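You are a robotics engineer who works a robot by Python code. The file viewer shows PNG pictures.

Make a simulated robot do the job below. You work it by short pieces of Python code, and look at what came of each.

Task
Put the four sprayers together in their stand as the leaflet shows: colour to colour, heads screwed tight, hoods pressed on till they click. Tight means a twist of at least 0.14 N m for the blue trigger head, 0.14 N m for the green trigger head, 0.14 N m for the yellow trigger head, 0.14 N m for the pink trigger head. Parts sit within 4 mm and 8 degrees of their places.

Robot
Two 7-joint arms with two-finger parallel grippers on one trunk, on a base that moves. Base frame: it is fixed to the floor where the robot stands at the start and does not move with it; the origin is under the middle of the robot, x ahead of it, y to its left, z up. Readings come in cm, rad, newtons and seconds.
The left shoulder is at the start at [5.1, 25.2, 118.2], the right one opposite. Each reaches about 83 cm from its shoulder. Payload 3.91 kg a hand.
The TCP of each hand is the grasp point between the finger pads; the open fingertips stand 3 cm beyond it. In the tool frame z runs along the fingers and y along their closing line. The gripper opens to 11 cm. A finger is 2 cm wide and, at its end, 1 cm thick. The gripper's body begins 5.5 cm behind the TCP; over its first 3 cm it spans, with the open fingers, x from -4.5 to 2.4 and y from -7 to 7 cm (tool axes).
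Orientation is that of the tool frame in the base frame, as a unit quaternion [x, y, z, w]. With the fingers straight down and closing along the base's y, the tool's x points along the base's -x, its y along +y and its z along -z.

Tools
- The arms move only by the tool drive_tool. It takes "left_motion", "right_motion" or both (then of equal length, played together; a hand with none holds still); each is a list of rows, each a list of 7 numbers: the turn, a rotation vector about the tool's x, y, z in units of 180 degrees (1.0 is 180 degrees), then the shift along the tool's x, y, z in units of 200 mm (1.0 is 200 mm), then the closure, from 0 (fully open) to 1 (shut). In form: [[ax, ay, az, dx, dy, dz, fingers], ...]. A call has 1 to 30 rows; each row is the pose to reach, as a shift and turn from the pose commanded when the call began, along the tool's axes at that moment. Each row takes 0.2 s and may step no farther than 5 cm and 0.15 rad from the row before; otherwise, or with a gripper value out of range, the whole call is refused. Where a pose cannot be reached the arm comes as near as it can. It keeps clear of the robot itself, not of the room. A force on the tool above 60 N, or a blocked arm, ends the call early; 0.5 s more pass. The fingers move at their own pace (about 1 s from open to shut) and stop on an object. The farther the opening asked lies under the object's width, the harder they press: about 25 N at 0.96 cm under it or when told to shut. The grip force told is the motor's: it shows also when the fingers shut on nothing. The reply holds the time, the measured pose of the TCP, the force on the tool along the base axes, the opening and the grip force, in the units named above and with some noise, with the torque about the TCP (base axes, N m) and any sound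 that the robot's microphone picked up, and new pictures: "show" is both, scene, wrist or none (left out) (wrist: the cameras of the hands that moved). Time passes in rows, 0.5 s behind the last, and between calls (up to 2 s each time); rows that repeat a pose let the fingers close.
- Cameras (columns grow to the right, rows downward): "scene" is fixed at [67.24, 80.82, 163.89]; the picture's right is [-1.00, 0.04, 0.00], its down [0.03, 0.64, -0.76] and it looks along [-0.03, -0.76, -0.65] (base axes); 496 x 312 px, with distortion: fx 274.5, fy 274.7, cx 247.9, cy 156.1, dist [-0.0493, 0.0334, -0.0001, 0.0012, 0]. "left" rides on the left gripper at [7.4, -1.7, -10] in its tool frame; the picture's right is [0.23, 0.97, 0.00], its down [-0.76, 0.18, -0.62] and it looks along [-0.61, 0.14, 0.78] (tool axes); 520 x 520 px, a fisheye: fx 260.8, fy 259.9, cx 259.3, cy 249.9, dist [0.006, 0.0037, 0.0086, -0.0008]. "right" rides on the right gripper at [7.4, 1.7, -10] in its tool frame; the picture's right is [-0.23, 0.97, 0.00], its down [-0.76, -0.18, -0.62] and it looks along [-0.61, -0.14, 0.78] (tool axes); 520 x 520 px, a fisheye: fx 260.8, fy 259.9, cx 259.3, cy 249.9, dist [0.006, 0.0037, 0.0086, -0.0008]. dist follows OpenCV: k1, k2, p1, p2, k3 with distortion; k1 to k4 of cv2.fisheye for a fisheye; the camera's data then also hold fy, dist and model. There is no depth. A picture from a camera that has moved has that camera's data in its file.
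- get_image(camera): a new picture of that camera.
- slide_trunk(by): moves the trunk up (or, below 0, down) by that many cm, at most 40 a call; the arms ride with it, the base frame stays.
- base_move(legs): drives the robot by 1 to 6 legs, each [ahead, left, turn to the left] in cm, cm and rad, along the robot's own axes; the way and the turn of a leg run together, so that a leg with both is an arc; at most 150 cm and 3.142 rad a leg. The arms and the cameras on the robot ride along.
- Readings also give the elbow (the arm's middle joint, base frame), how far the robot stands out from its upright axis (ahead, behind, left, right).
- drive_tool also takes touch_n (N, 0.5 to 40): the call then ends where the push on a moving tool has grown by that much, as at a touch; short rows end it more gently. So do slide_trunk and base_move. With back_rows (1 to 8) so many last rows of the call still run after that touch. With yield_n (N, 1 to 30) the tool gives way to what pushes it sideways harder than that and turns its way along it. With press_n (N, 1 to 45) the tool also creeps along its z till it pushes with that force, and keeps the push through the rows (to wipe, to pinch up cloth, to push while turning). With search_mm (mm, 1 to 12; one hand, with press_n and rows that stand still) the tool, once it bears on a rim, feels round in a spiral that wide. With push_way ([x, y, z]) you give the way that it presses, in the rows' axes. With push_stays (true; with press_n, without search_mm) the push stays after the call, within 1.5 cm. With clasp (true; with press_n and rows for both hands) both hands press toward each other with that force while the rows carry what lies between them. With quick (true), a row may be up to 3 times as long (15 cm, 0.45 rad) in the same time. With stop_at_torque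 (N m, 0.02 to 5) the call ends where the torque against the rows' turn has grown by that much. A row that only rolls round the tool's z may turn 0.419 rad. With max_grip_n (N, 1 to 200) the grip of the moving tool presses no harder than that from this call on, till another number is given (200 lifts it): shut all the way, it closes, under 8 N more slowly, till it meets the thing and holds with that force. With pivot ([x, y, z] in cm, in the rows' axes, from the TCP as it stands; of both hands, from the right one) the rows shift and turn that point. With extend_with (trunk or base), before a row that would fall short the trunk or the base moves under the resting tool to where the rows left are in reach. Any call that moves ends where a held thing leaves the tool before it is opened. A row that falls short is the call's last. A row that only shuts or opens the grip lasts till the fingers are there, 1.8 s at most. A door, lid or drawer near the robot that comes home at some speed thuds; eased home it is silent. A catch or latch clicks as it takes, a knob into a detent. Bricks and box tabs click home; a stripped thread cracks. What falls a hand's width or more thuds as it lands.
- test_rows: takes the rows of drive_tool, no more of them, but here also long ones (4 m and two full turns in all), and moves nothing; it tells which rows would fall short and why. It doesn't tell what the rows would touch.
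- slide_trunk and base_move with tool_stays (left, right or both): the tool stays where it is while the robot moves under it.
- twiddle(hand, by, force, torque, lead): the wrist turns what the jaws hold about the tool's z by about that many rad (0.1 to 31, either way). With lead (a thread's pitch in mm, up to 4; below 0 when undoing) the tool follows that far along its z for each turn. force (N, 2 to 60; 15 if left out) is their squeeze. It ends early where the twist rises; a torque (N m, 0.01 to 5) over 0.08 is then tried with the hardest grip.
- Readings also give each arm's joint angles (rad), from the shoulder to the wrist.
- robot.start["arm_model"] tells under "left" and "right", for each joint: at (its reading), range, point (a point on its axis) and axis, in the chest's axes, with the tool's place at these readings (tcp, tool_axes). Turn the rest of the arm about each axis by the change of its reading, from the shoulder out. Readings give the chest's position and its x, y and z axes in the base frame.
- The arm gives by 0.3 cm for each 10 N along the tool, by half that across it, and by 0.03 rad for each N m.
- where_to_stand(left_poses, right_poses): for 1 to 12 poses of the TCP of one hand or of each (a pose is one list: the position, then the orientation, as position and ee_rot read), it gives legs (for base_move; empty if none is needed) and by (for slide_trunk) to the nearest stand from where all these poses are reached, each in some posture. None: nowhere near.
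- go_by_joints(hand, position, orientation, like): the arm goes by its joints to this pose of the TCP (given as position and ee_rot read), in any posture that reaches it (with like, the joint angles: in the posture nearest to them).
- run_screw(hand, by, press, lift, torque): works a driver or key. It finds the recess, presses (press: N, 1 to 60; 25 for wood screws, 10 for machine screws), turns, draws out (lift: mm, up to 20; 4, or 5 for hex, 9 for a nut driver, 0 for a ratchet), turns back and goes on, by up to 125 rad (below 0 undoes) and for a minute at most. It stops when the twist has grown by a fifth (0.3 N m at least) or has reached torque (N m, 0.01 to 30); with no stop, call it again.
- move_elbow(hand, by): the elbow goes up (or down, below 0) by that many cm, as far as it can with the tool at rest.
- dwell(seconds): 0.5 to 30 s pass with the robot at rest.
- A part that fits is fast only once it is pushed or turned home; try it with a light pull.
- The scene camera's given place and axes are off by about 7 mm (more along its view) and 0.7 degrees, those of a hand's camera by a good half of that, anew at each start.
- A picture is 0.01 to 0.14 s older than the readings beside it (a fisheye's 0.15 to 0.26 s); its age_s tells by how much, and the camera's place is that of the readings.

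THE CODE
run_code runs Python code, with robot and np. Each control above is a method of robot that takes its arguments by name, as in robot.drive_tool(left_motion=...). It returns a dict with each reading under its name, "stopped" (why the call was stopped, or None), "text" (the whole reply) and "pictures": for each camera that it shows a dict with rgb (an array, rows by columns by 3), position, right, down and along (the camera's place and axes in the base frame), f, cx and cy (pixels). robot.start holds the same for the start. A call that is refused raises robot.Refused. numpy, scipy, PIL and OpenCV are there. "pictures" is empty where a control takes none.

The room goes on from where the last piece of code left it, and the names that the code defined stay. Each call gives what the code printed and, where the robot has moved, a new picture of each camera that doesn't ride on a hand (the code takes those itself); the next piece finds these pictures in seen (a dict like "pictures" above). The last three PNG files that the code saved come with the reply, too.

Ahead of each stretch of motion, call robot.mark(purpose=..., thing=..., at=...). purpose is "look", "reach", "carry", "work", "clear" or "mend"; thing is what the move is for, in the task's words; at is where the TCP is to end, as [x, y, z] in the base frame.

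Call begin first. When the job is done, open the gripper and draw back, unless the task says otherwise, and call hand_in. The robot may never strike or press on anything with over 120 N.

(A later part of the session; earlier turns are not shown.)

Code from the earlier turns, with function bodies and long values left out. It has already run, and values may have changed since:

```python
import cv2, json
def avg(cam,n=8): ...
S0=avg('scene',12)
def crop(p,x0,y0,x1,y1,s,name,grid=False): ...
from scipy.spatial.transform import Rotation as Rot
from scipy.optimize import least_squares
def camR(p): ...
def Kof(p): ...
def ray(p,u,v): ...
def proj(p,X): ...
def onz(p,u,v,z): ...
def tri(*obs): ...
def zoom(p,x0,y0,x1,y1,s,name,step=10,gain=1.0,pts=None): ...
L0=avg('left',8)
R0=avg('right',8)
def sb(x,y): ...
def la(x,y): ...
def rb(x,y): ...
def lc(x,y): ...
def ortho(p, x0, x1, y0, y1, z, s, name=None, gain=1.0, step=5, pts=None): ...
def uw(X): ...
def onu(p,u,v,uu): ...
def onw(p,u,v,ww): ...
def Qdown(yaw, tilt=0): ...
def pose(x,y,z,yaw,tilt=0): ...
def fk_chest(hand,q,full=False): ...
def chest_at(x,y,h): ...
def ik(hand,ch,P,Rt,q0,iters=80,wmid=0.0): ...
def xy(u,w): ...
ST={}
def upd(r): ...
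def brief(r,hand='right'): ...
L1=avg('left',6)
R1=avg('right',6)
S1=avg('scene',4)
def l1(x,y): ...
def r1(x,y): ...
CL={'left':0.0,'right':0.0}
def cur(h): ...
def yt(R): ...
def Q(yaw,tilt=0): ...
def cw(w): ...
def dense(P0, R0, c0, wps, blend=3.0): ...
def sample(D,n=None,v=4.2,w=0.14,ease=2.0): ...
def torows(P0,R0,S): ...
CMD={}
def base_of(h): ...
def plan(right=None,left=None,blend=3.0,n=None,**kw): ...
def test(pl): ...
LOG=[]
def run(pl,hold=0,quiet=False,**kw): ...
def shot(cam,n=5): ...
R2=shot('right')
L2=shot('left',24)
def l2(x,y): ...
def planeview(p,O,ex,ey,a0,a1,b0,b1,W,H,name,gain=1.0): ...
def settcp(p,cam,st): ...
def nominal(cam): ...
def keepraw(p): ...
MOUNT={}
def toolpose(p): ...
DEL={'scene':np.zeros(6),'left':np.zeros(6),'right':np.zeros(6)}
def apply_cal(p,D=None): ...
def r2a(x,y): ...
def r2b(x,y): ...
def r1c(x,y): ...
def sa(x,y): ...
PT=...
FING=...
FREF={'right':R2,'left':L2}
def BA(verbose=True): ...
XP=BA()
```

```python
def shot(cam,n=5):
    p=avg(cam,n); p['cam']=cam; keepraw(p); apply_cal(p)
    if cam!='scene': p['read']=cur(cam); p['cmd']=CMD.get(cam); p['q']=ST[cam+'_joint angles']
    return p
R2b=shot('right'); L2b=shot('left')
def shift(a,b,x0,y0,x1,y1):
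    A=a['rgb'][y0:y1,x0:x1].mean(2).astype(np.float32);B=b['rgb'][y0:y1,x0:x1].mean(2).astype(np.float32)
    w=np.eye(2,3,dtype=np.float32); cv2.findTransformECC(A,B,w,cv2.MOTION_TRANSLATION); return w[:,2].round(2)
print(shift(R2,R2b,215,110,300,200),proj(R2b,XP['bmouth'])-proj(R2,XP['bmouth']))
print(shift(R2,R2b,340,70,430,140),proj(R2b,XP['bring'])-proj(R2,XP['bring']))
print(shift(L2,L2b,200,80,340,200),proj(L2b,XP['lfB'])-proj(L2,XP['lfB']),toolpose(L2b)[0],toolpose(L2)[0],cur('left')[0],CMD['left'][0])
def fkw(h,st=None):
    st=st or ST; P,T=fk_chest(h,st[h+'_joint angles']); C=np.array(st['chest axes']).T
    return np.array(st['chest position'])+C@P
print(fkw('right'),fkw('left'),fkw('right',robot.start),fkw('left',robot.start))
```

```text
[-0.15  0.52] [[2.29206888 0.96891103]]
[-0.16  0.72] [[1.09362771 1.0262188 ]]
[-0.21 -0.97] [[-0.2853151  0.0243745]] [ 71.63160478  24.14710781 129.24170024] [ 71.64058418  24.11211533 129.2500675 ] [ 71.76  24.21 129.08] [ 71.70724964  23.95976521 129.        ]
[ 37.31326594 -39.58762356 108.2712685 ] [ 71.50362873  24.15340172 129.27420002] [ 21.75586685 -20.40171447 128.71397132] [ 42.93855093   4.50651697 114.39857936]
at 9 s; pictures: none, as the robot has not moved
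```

```python
from scipy.ndimage import map_coordinates, gaussian_filter
def setpose(p,P,R):
    t,M=MOUNT[p['cam']]; p.setdefault('given',p['raw']); p['raw']=(P+R.apply(t),R.as_matrix()@M); return apply_cal(p)
def find_edges(p,X,Xn,k=3.0,sig=0.6):
    # X: points on a curve, Xn: the same points shifted a little to the curve's side
    uv=proj(p,X); n=proj(p,Xn)-uv; n/=np.linalg.norm(n,axis=1)[:,None]
    if 'sm' not in p: p['sm']=gaussian_filter(np.sqrt(np.clip(p['rgb'],1,255))*16,(sig,sig,0))
    s=np.arange(-k-.5,k+.51,.25); pts=uv[:,None]+s[None,:,None]*n[:,None]
    v=np.stack([map_coordinates(p['sm'][...,c],[pts[...,1],pts[...,0]],order=1,mode='nearest') for c in range(3)],-1)
    g=np.linalg.norm(v[:,4:]-v[:,:-4],axis=2); sc=s[2:-2]; g2=g*np.exp(-0.5*(sc/(1.3*k))**2)
    j=np.clip(g2.argmax(1),2,len(sc)-3); I=np.arange(len(j))
    w=np.stack([g[I,j+o] for o in(-2,-1,0,1,2)],1); w=np.maximum(w-0.7*w.max(1)[:,None],0)+1e-9
    off=sc[j]+(w@np.array([-.5,-.25,0,.25,.5]))/w.sum(1)
    return uv+off[:,None]*n,n,g[I,j]
def fit(ps,model,x0,ks=(4,2.5,1.5),prior=None):
    # model(x,i) -> X, Xside for picture i
    if isinstance(ps,dict): ps=[ps]
    x=np.array(x0,float)
    for k in ks:
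        E=[find_edges(p,*model(x,i),k) for i,p in enumerate(ps)]
        def res(x):
            o=[((proj(p,model(x,i)[0])-e)*n).sum(1)*np.minimum(1,g/15) for i,(p,(e,n,g)) in enumerate(zip(ps,E))]
            return np.concatenate(o+([np.array(prior(x),float)] if prior else []))
        s=least_squares(res,x,loss='cauchy',f_scale=0.4); x=s.x
    return x,float(np.median(np.abs(s.fun)))
def circ(c,r,a0=0,a1=360,n=48,R=None):
    a=np.radians(np.linspace(a0,a1,n,endpoint=(a1-a0)<360)); e=np.stack([np.cos(a),np.sin(a),0*a],1)
    if R is not None: e=R.apply(e)
    return np.array(c)+r*e,np.array(c)+(r+.02)*e
def seg(a,b,side,n=14,m=0.1):
    s=np.linspace(m,1-m,n)[:,None]; X=np.array(a)*(1-s)+np.array(b)*s
    return X,X+0.02*np.array(side)
def cat(*cs): return np.vstack([c[0] for c in cs]),np.vstack([c[1] for c in cs])
def show(p,X,name,m=14,gain=1.0,maxs=10):
    uv=proj(p,X); x0,y0=np.maximum(uv.min(0)-m,0).astype(int); x1,y1=np.minimum(uv.max(0)+m,[p['rgb'].shape[1],p['rgb'].shape[0]]).astype(int)
    return zoom(p,x0,y0,x1,y1,min(maxs,900/max(x1-x0,y1-y0)),name,gain=gain,pts=uv)
setpose(R2b,*CMD['right'])
al=[]
for k,r0 in [('bmouth',1.0),('pmouth',1.05),('bmouth',1.4),('pmouth',1.45),('yring',1.45),('yring',2.05),('bring',1.45),('bring',2.05)]:
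    z=98.2 if 'mouth' in k else 84.1
    x,e=fit(R2b,lambda x,i:circ([x[0],x[1],z],x[2]),[*XP[k][:2],r0],ks=(3,2,1.5)); print(k,x.round(2),round(e,2)); al.append(circ([x[0],x[1],z],x[2])[0])
show(R2b,np.vstack(al),'a.png')
ortho(R2b,28,70,-64,-14,91.5,22,'b.png',step=2)
```

```text
bmouth [ 36.43 -40.11   0.99] 0.16
pmouth [ 42.72 -21.61   0.98] 0.03
bmouth [ 36.45 -40.12   1.36] 0.17
pmouth [ 42.73 -21.84   1.18] 0.38
yring [ 48.87 -29.07   1.68] 0.44
yring [ 48.88 -29.07   1.68] 0.4
bring [ 52.7  -55.38   1.39] 0.05
bring [ 52.71 -55.37   1.98] 0.08
at 9 s; pictures: a.png, b.png
```

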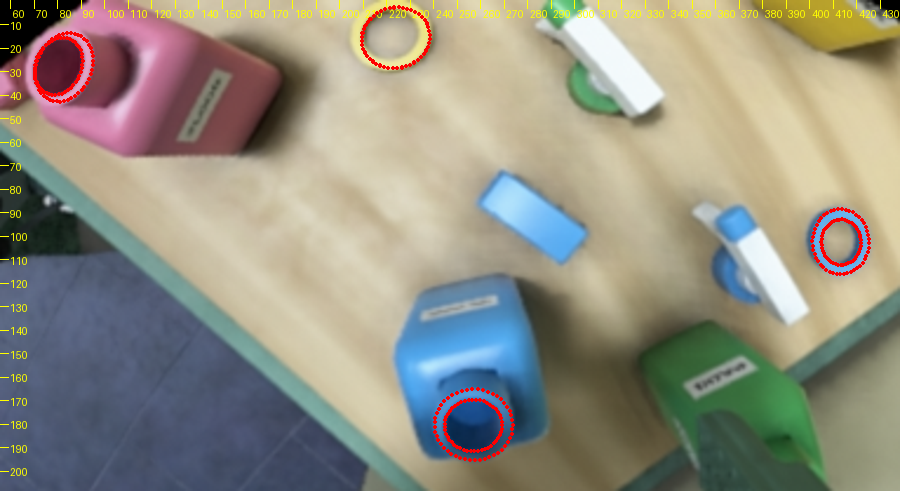

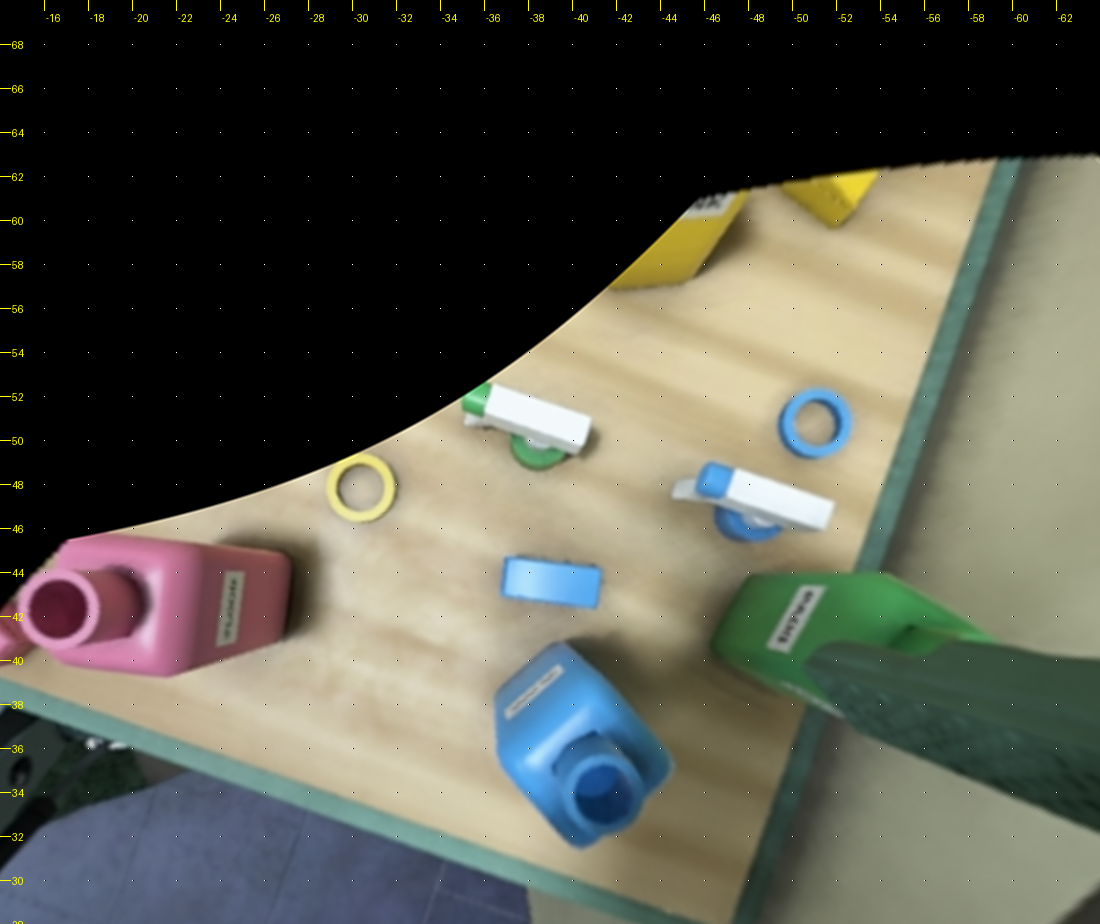

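```python
print(onz(*l1(1325,735),0),onz(*l1(1180,845),0),onz(*l2(1283,448),0))
pl=plan(right=[([36.6,-40.0,103],Q(-138.4),cw(9)),([36.44,-40.11,94],Q(-138.4),cw(7.6))],left=[([62,48,118],Q(-45,70)),([61,56,107],Q(-62,85))],blend=5)
test(pl);
ch=chest_at(19.89,28.1,0.056); q=np.array(ST['left_joint angles'])
for P,R in zip(*pl['left'][:2]): q,e,pts=ik('left',ch,P,R,q)
print(q.round(2),e,pts[3].round(1))
```

```text
[113.83476901 264.93359579   0.        ] [173.35792966 240.65288866   0.        ] [292.24720737 188.1815504    0.        ]
12 rows: every row is in reach
[ 0.41  1.39 -0.23  2.15  2.83 -0.53 -1.56] 0.013600486887320913 [ 24.6  86.3 111.7]
at 9 s; pictures: scene
```

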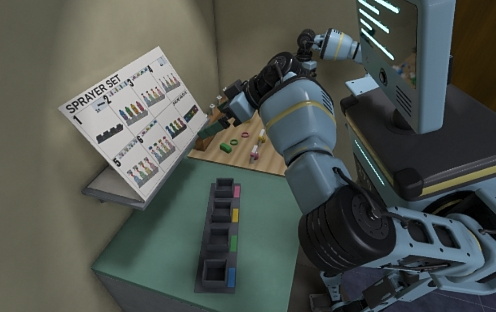

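```python
def grip(h,w,force=None,**kw):
    P,R=base_of(h); c=1.0 if w is None else cw(w)
    a={h+'_motion':[[0,0,0,0,0,0,c]]}
    if force: a['max_grip_n']=force
    r=upd(robot.drive_tool(**a,**kw)); LOG.append(r); CL[h]=c; brief(r,h); return r
robot.mark(purpose='reach',thing='blue bottle',at=[36.44,-40.11,94])
r=run(pl,show=None) if False else run(pl)
R3=shot('right')
zoom(R3,100,40,440,330,3,'a.png',step=20)
print(fkw('right'),toolpose(R3)[0])
```

```text
t 13.4 stop None | right [ 36.41 -40.07  94.14] F [-0.8, 0.1, 0.0] T [0.0, -0.03, 0.06] w 7.58 g 0.0
   >> left joints allow a turn about the tool's z of: [2.094, -4.538]
   >> right joints allow a turn about the tool's z of: [4.014, -1.745]
   yaw,tilt [-138.4    0. ] q [1.847, 2.227, -1.689, 1.789, -1.548, 1.356, -1.117] elbow [9.8, -25.75, 119.5] err [-0.03  0.04  0.14]
t 13.4 stop None | left [ 61.06  55.92 107.1 ] F [-0.8, 0.7, -0.3] T [0.02, -0.06, -0.01] w 11.01 g 0.0
   >> left joints allow a turn about the tool's z of: [2.094, -4.538]
   >> right joints allow a turn about the tool's z of: [4.014, -1.745]
   yaw,tilt [-61.8  84.8] q [0.374, 1.419, -0.202, 2.162, 2.875, -0.513, -1.6] elbow [24.94, 86.58, 112.17] err [ 0.06 -0.08  0.1 ]
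[ 36.25108109 -39.97550185  94.26633716] [ 36.50181523 -40.01440526  94.03700457]
at 13 s; pictures: scene, a.png
```

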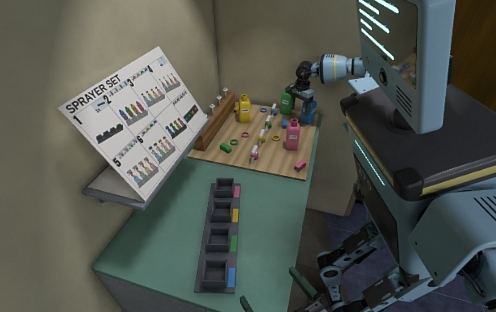

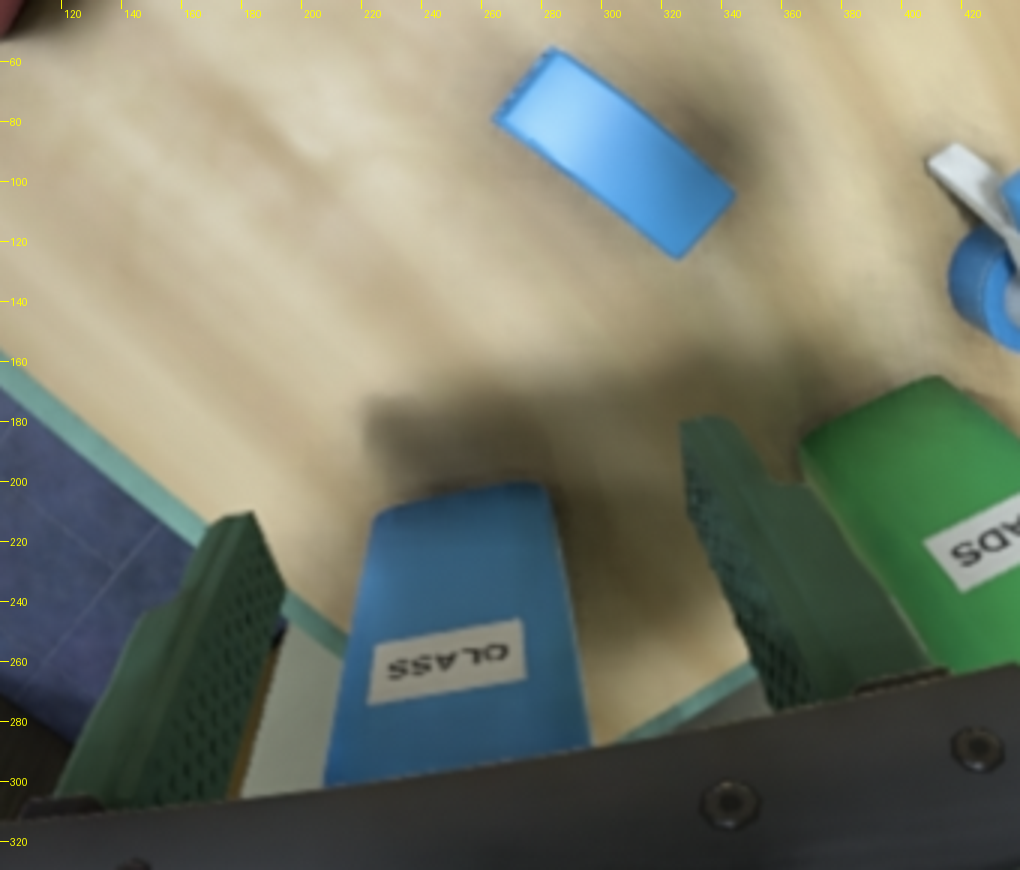

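```python
R3=shot('right'); S3=shot('scene')
def boxpts(c,yaw,hx,hy,z0,z1,n=12):
    Rz=Rot.from_euler('z',yaw,degrees=True); cs=[(hx,hy),(-hx,hy),(-hx,-hy),(hx,-hy)]; o=[]
    for i in range(4):
        a,b=cs[i],cs[(i+1)%4]
        for z in(z0,z1): o.append(np.linspace([*a,z],[*b,z],n))
        o.append(np.linspace([*a,z0],[*a,z1],n))
    return Rz.apply(np.vstack(o))+[c[0],c[1],0]
B=boxpts((36.44,-40.11),-138.4,2.85,2.85,83.1,95.5)
zoom(R3,100,40,500,330,3,'a.png',step=20,pts=proj(R3,B))
zoom(S3,265,50,345,150,10,'b.png',gain=1.5,pts=proj(S3,B))
print(R3['position'],R3['age_s'])
```

```text
[ 42.9101444  -36.65409503 103.95872751] 0.222
at 13 s; pictures: a.png, b.png
```

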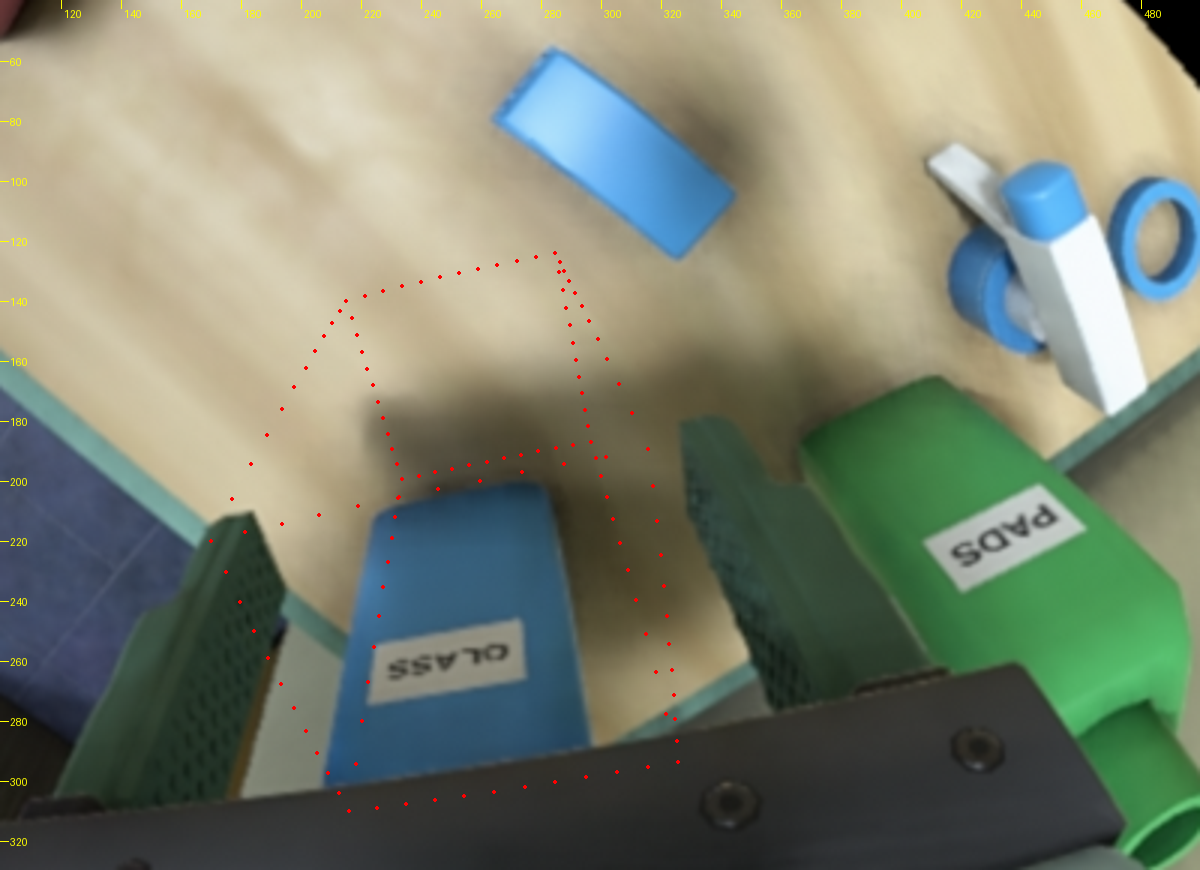

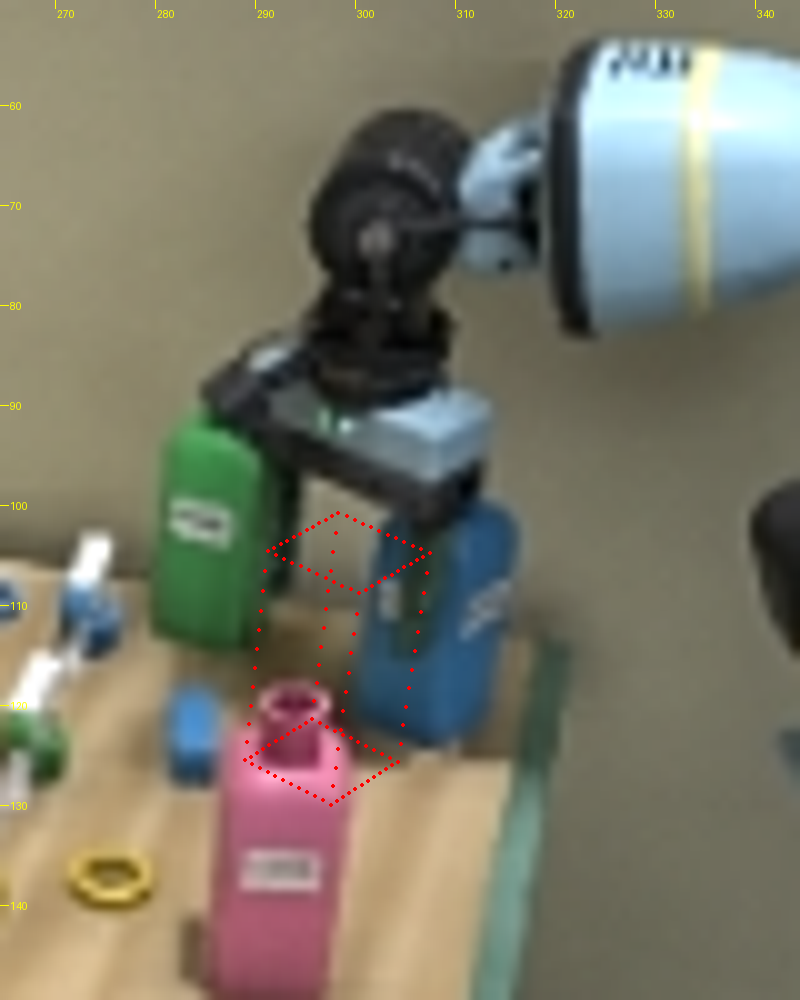

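```python
print(LOG[-1]['text'])
print(np.round(pl['right'][0],2),np.round(11*(1-pl['right'][2]),1),[np.round(yt(R),1).tolist() for R in pl['right'][1]])
def r3(x,y): return (R3,100+x/3-.5,40+y/3-.5)
print('bottom',onz(*r3(376,514),83.1),onz(*r3(545,483),83.1))
print('label',onz(*r3(447,662),91.5),[onz(*r3(*q),92.3).round(1) for q in[(368,706),(528,680)]],[onz(*r3(*q),90.7).round(1) for q in[(375,645),(521,619)]])
for k in('plabel','ylabel'): print(k,XP[k])
print('S3 label',onz(S3,313,110.3,91.5),'S0',onz(*sb(1112,347),91.5),onz(*sb(1040,348),91.5))
zoom(S3,275,55,335,135,13,'a.png',gain=1.8); zoom(S0,275,55,335,135,13,'b.png',gain=1.8)
zoom(R3,0,0,520,520,2.5,'c.png',gain=1.4,step=20)
```

```text
time: 13.4
left_position: [61.06, 55.92, 107.1]
left_ee_rot: [0.38, 0.633, -0.346, 0.579]
left_wrist_force: [-0.8, 0.7, -0.3]
left_wrist_torque: [0.02, -0.06, -0.01]
left_width: 11.01
left_grip_force: 0.0
left_joint angles: [0.374, 1.419, -0.202, 2.162, 2.875, -0.513, -1.6]
left_elbow: [24.94, 86.58, 112.17]
right_position: [36.41, -40.07, 94.14]
right_ee_rot: [0.935, 0.355, 0.0, 0.0]
right_wrist_force: [-0.8, 0.1, 0.0]
right_wrist_torque: [0.0, -0.03, 0.06]
right_width: 7.58
right_grip_force: 0.0
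right_joint angles: [1.847, 2.227, -1.689, 1.789, -1.548, 1.356, -1.117]
right_elbow: [9.8, -25.75, 119.5]
left joints allow a turn about the tool's z of: [2.094, -4.538]
right joints allow a turn about the tool's z of: [4.014, -1.745]
trunk travel left (down, up): [-44.1, 7.4]
robot x, y, heading: [19.89, 28.1, 0.056]
stands out: [49.8, 28.0, 65.3, 74.9]
chest position: [22.89, 28.4, 118.9]
chest axes: [[0.9249, 0.0483, -0.3772], [-0.0521, 0.9986, 0.0001], [0.3767, 0.0195, 0.9261]]
[[ 37.44 -39.53 107.66]
 [ 37.25 -39.64 106.62]
 [ 37.01 -39.77 105.24]
 [ 36.86 -39.86 103.84]
 [ 36.75 -39.92 102.44]
 [ 36.64 -39.98 101.04]
 [ 36.56 -40.03  99.63]
 [ 36.52 -40.06  98.22]
 [ 36.49 -40.08  96.82]
 [ 36.47 -40.09  95.41]
 [ 36.45 -40.11  94.35]
 [ 36.44 -40.11  94.  ]] [10.9 10.4  9.9  9.3  8.9  8.7  8.5  8.3  8.   7.8  7.7  7.6] [[-139.0, 0.0], [-138.8, 0.0], [-138.7, 0.0], [-138.6, 0.0], [-138.5, 0.0], [-138.5, 0.0], [-138.4, 0.0], [-138.4, 0.0], [-138.4, 0.0], [-138.4, 0.0], [-138.4, 0.0], [-138.4, 0.0]]
bottom [ 30.95356319 -39.68992667  83.1       ] [ 34.36089356 -43.68789275  83.1       ]
label [ 33.21048467 -41.26792335  91.5       ] [array([ 32. , -40.1,  92.3]), array([ 34.2, -42.6,  92.3])] [array([ 32.3, -39.9,  90.7]), array([ 34.4, -42.4,  90.7])]
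plabel [ 43.0329046  -18.86218948  91.54358573]
ylabel [ 63.44092176 -42.80972249  91.69502198]
S3 label [ 28.72658547 -41.18713574  91.5       ] S0 [ 34.36256194 -38.7093507   91.5       ] [ 38.412371   -38.77215639  91.5       ]
at 13 s; pictures: a.png, b.png, c.png
```

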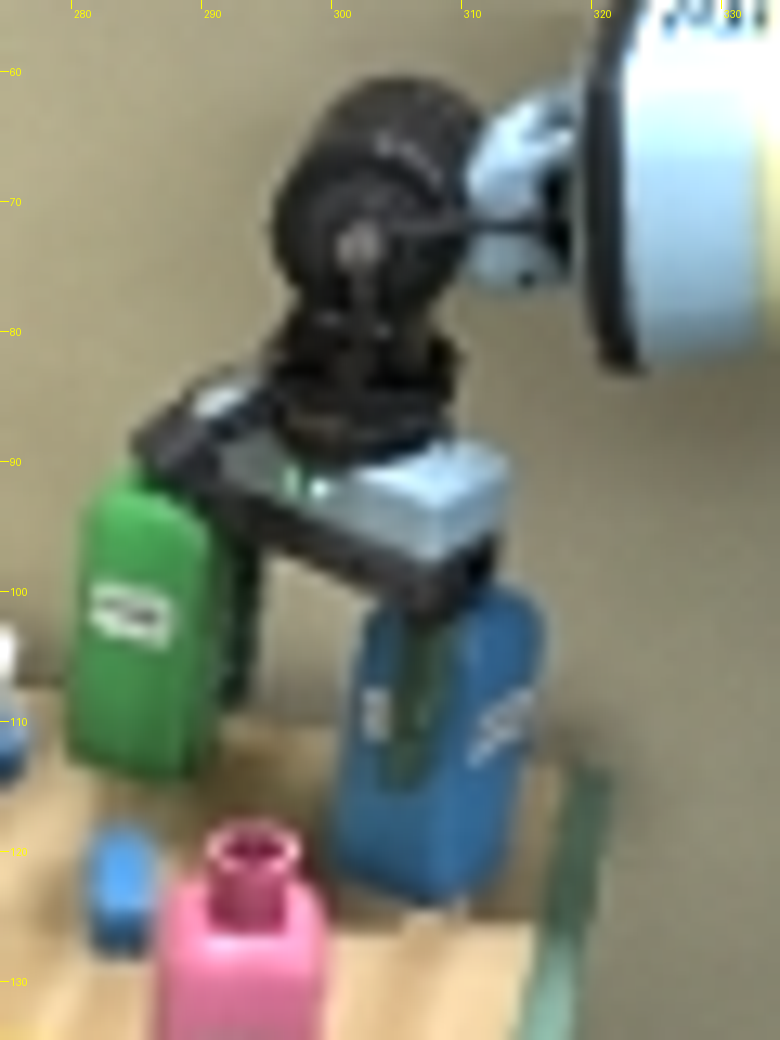

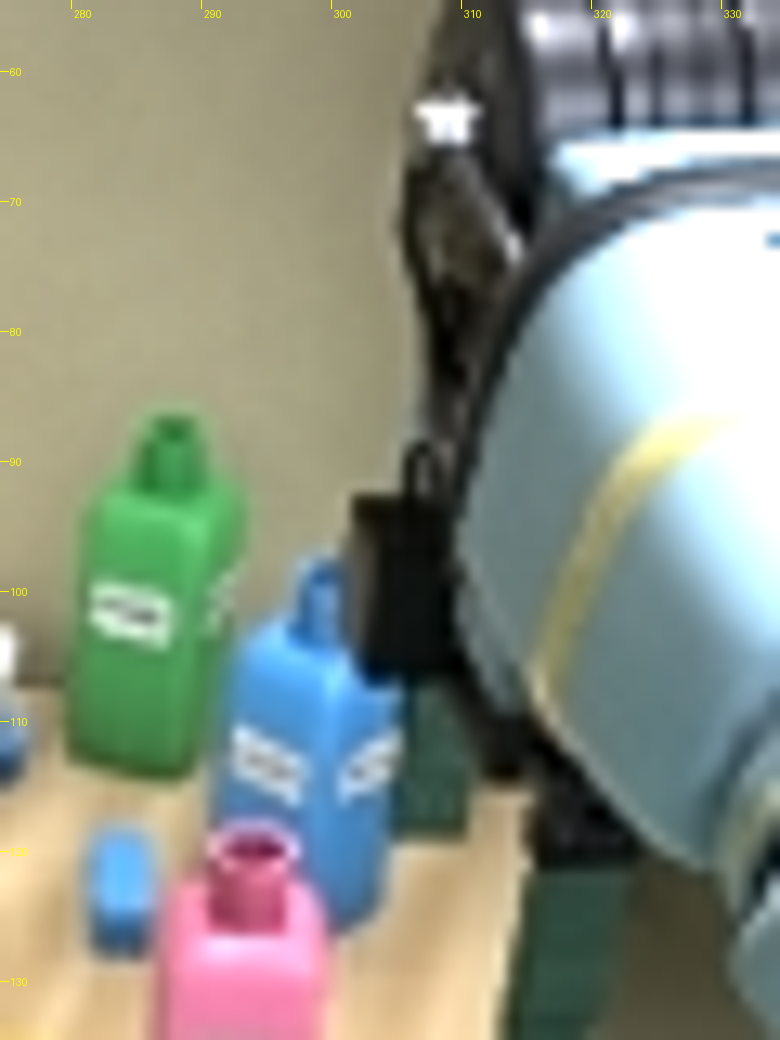

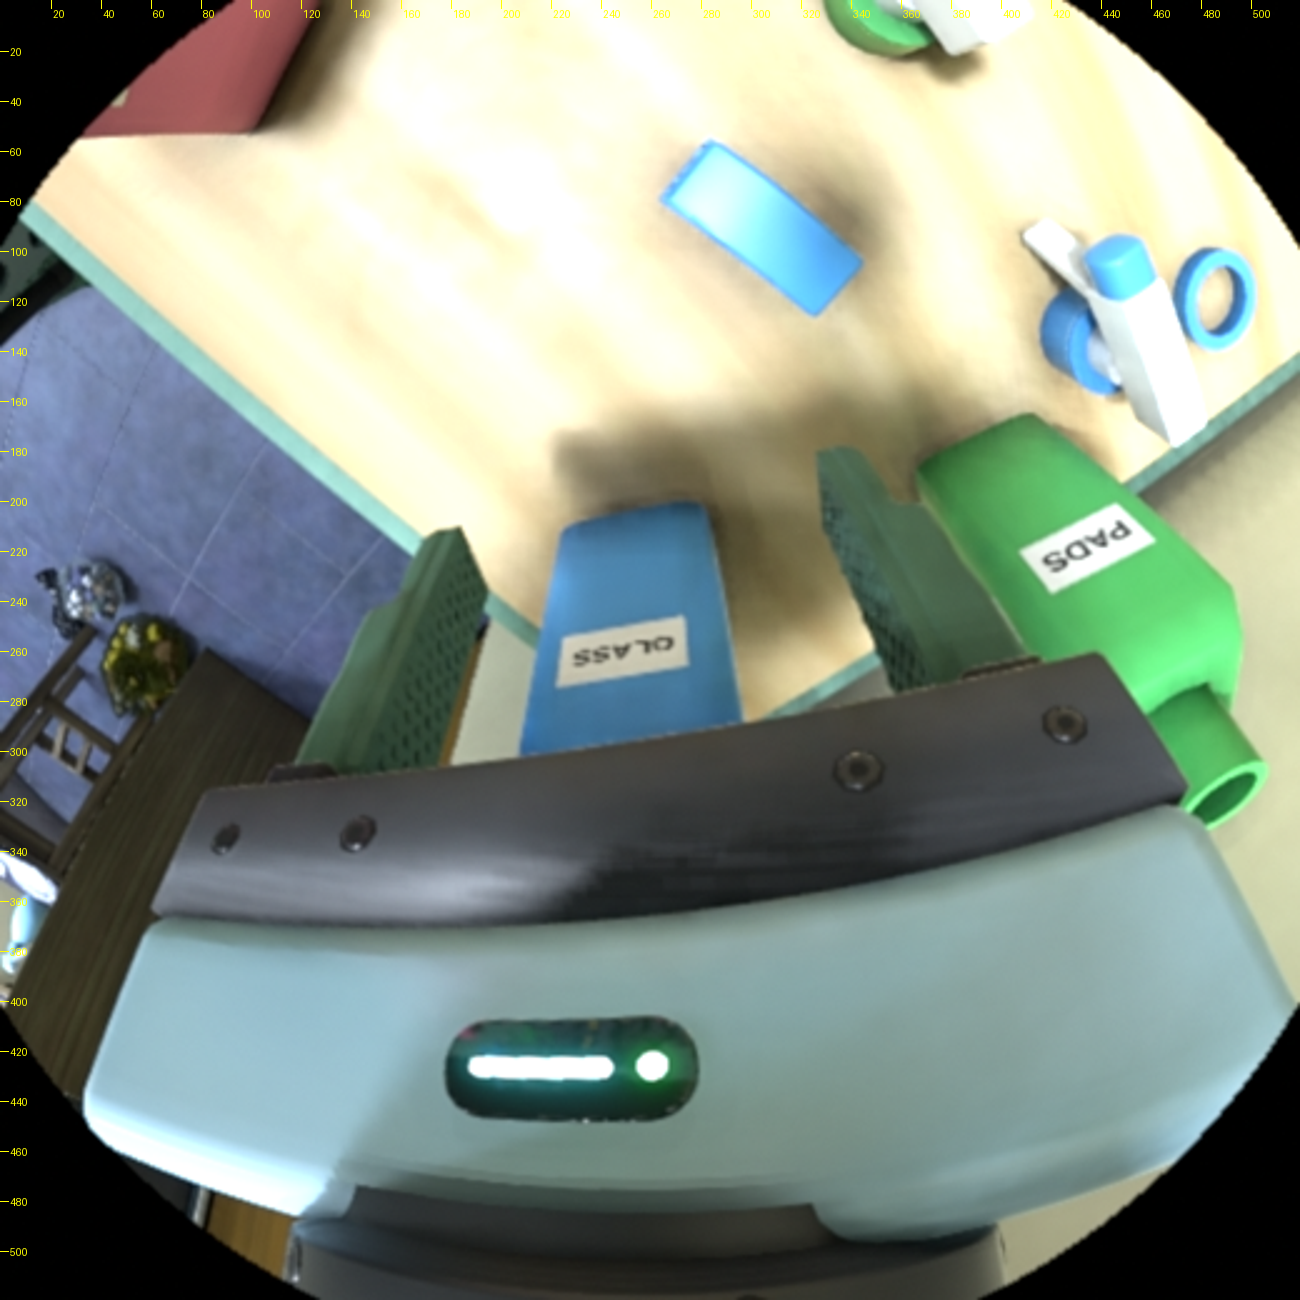

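```python
setpose(R3,*CMD['right'])
def r3c(x,y): return (R3,x/2.5-.5,y/2.5-.5)
def r2bb(x,y): return (R2b,215+x/5-.5-.15,y/5-.5+.6)
print('green label',tri(r2bb(738,800),r3(1005,538)),tri(r2bb(738,800),r3(1005,538),sb(946,243)))
print('green mouth',tri(r3c(1229,795),(S0,287.7,87.3)))
print('blue ring',tri(r2bb(990,510),r3(1160,238)),tri(r2bb(990,510),r3(1160,238),sb(751,316)))
print('hood corner',tri(r2bb(402,561),r3(679,260)),tri(r2bb(458,492),r3(736,196)))
print('head corner',tri(r2bb(886,689),r3(1111,415)))
zoom(R3,440,250,520,345,10,'a.png',gain=1.3)
```

```text
green label (array([ 41.94, -50.09,  91.69]), [0.03, 0.03]) (array([ 42.01, -49.89,  92.01]), [0.07, 0.11, 0.11])
green mouth (array([ 40.23, -55.75,  97.24]), [0.28, 0.28])
blue ring (array([ 52.59, -55.15,  84.17]), [0.03, 0.03]) (array([ 52.73, -55.31,  84.09]), [0.14, 0.12, 0.25])
hood corner (array([ 42.18, -41.72,  88.26]), [0.03, 0.03]) (array([ 44.11, -42.13,  87.57]), [0.08, 0.08])
head corner (array([ 46.15, -52.9 ,  89.13]), [0.01, 0.01])
at 13 s; pictures: a.png
```

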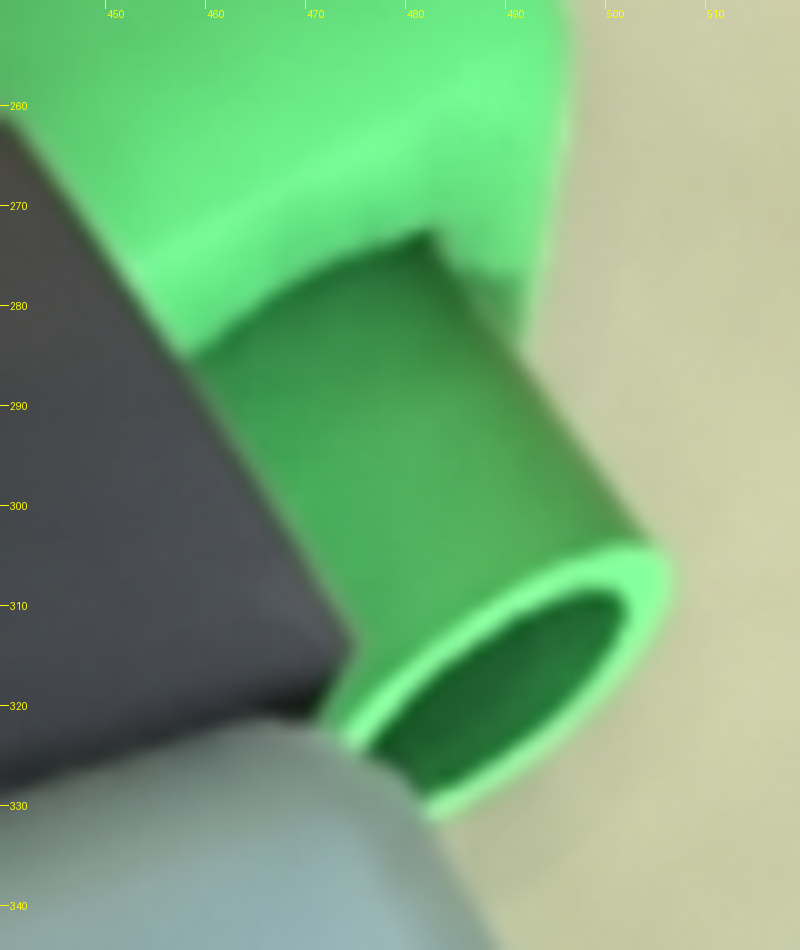

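```python
cs=[onz(*r3(*q),z) for q,z in[((368,706),92.5),((528,680),92.5),((375,645),90.9),((521,619),90.9)]]
lab=onz(*r3(447,662),91.7); dv=(cs[1]-cs[0]+cs[3]-cs[2]); yaw=np.degrees(np.arctan2(dv[1],dv[0]))-90
c=lab[:2]+2.87*np.array([np.cos(np.radians(yaw)),np.sin(np.radians(yaw))]); print(lab,yaw,c,np.round(cs,2))
pl=plan(right=[([35.2,-40.85,95.0],Q(yaw),cw(9.5)),([*c,95.0],Q(yaw),cw(8.5))],v=1.5,blend=1); test(pl)
robot.mark(purpose='mend',thing='blue bottle',at=[*c,95.0])
r=run(pl)
R4=setpose(shot('right'),*CMD['right'])
zoom(R4,100,40,500,330,3,'a.png',step=20,pts=proj(R4,boxpts(c,yaw,2.85,2.85,83.1,95.5)))
```

```text
[ 33.33345624 -41.28050901  91.7       ] -138.5893079494768 [ 31.18099169 -43.17887577] [[ 32.12 -40.12  92.5 ]
 [ 34.3  -42.6   92.5 ]
 [ 32.39 -39.98  90.9 ]
 [ 34.52 -42.39  90.9 ]]
7 rows: every row is in reach
t 15.2 stop None | right [ 31.11 -43.05  95.08] F [0.7, 0.2, 0.2] T [-0.01, 0.0, 0.0] w 8.49 g 0.0
   >> right joints allow a turn about the tool's z of: [4.363, -1.571]
   yaw,tilt [-138.7   -0. ] q [1.847, 2.314, -1.682, 1.7, -1.518, 1.372, -1.293] elbow [7.33, -24.32, 119.75] err [-0.07  0.13  0.08]
at 15 s; pictures: scene, a.png
```

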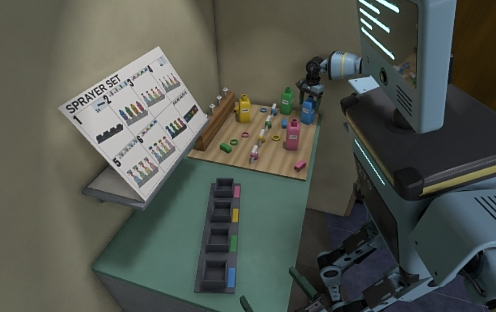

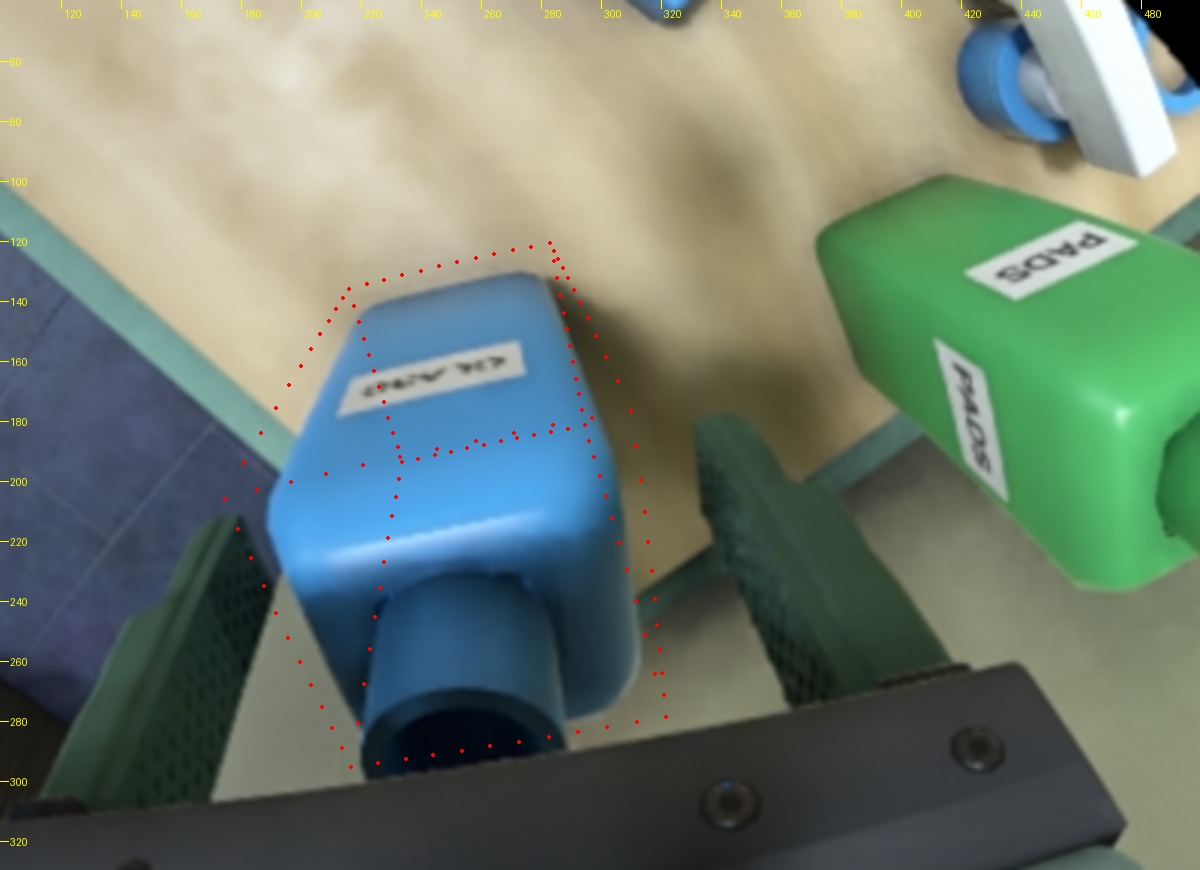

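```python
robot.mark(purpose='reach',thing='blue bottle',at=list(CMD['right'][0]))
r=grip('right',None,force=20)
R5=setpose(shot('right'),*CMD['right'])
def mouth_in_hand(p,z=98.25,a=75):
    P,R=toolpose(p); yaw=yt(R)[0]+180
    g=P+R.apply([-.3,0,0])
    def m(x,i): return cat(circ([x[0],x[1],z],1.0,yaw-a,yaw+a,24),circ([x[0],x[1],z],1.38,yaw-a,yaw+a,24))
    x,e=fit(p,m,g[:2],ks=(7,4,2)); loc=R.inv().apply(np.r_[x,z]-P); print('mouth',x.round(2),'in tool',loc.round(2),round(e,2))
    return x,loc,m(x,0)[0]
x,loc,X=mouth_in_hand(R5)
zoom(R5,160,110,360,320,5,'a.png',pts=proj(R5,X),gain=1.5)
```

```text
t 16.6 stop None | right [ 31.11 -43.04  95.1 ] F [-0.5, 0.9, 0.3] T [-0.04, -0.01, 0.01] w 5.56 g 18.6
   >> right joints allow a turn about the tool's z of: [4.363, -1.571]
mouth [ 31.06 -43.51] in tool [-0.31  0.17 -3.25] 0.37
at 17 s; pictures: scene, a.png
```

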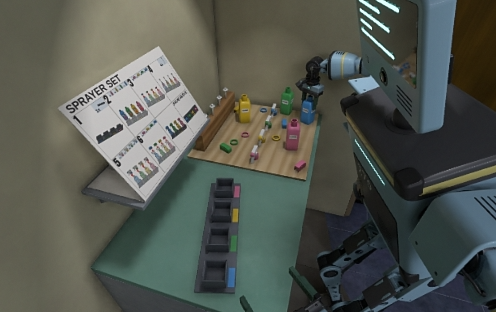

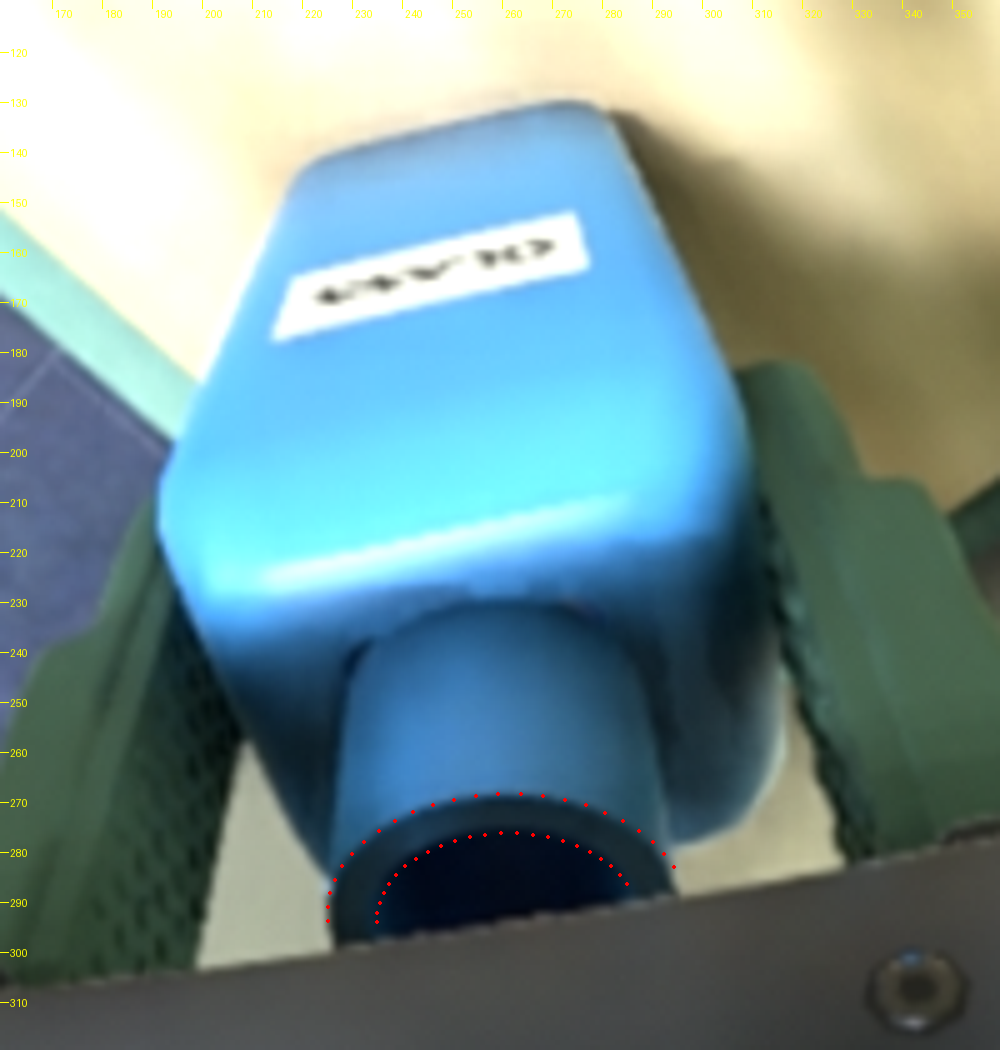

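```python
def ontool(p,u,v,axis,val):
    P,R=toolpose(p); o=R.inv().apply(p['position']-P); dd=R.inv().apply(ray(p,u,v)); return o+dd*(val-o[axis])/dd[axis]
def r5(x,y): return (R5,160+x/5-.5,110+y/5-.5)
for q in[(272,342),(591,266),(293,277),(575,211),(435,273),(450,122)]: print(q,ontool(*r5(*q),0,2.4).round(2),ontool(*r5(*q),0,2.2).round(2))
for p in (L0,L1,R1,S0): apply_cal(p)
SY=-3.7
def pocket_model(c,yaw,z,h,sides=(0,1,2,3)):
    o=[]
    for s in sides:
        a=np.radians(yaw+90*s); n=np.array([np.cos(a),np.sin(a),0]); t=np.array([-n[1],n[0],0]); m=np.array([c[0],c[1],z])+h*n
        o.append(seg(m-h*t,m+h*t,n))
    return cat(*o)
PK={k:XP[k+'tag'][:2]+4.45*np.array([np.cos(np.radians(SY)),np.sin(np.radians(SY))]) for k in 'bgyp'}; print(PK)
X=np.vstack([pocket_model(PK[k],SY,87.2,3.35)[0] for k in PK])
ortho(L1,66,84,-3,48,87.2,26,'a.png',gain=1.8,step=2,pts=X)
Yp=-93.7
pl=plan(right=[([31.8,-42.8,105],Q(-138.6)),([51,-32,107],Q(-125)),([62,-8,106],Q(-110)),([73,30,104],Q(Yp)),([75.2,38.8,102],Q(Yp))],blend=5); test(pl);
```

```text
(272, 342) [ 2.4  -1.71  2.85] [ 2.2  -1.86  3.4 ]
(591, 266) [2.4  1.72 3.03] [2.2  1.72 3.59]
(293, 277) [ 2.4  -1.78  4.94] [ 2.2  -1.93  5.58]
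(575, 211) [2.4  1.66 5.06] [2.2  1.66 5.71]
(435, 273) [2.4  0.02 3.85] [ 2.2  -0.05  4.45]
(450, 122) [ 2.4  -0.04 11.45] [ 2.2  -0.11 12.37]
{'b': array([75.20710449, 39.22634799]), 'g': array([74.53225952, 27.60968933]), 'y': array([73.77759826, 16.00579795]), 'p': array([73.03170962,  4.44242524])}
28 rows: every row is in reach
at 17 s; pictures: scene, a.png
```

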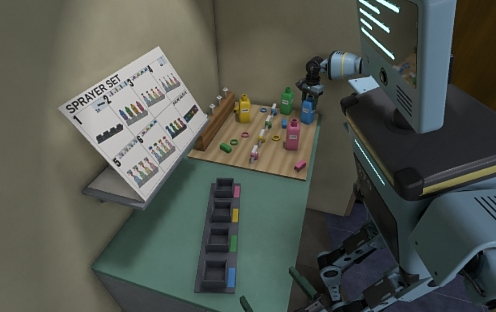

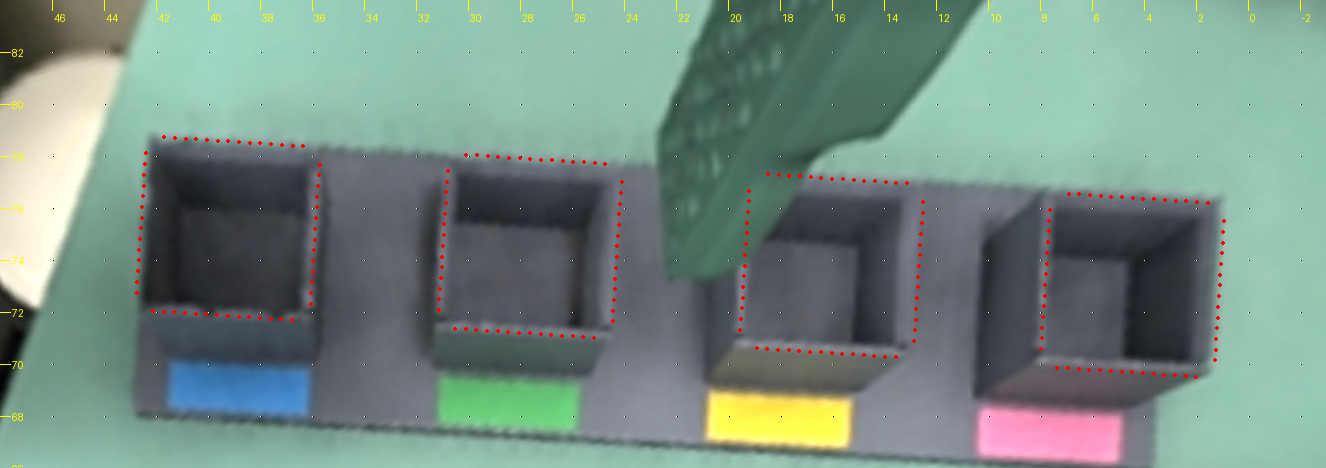

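```python
pl=plan(right=[([31.5,-43.0,105],Q(-138.6)),([51,-32,107],Q(-125)),([62,-8,106],Q(-110)),([72.5,24,104],Q(Yp)),([74.9,34.5,102],Q(Yp))],blend=5)
robot.mark(purpose='carry',thing='blue bottle',at=[75.2,39.5,94.5])
r=run(pl)
R6=setpose(shot('right'),*CMD['right']); L6=shot('left')
print(fkw('right')-CMD['right'][0],R6['given'][0]-R6['raw'][0])
X=np.vstack([pocket_model(PK[k],SY,87.2,3.35)[0] for k in 'b'])
zoom(R6,120,20,400,310,4,'a.png',pts=proj(R6,X),gain=1.4); zoom(L6,60,20,460,320,3,'b.png',step=20,gain=1.2)
```

```text
t 22.4 stop None | right [ 74.76  34.57 101.96] F [0.5, -0.3, -0.2] T [0.03, 0.01, 0.02] w 5.56 g 19.1
   >> right joints allow a turn about the tool's z of: [3.316, -2.618]
   yaw,tilt [-93.6  -0.2] q [1.918, 0.0, -1.403, 1.1, -1.682, 1.698, -0.367] elbow [59.16, 8.07, 117.39] err [-0.14  0.07 -0.04]
[-0.2925897   0.15231337 -0.11429926] [-0.00076902 -0.02497487 -0.05      ]
at 22 s; pictures: scene, a.png, b.png
```

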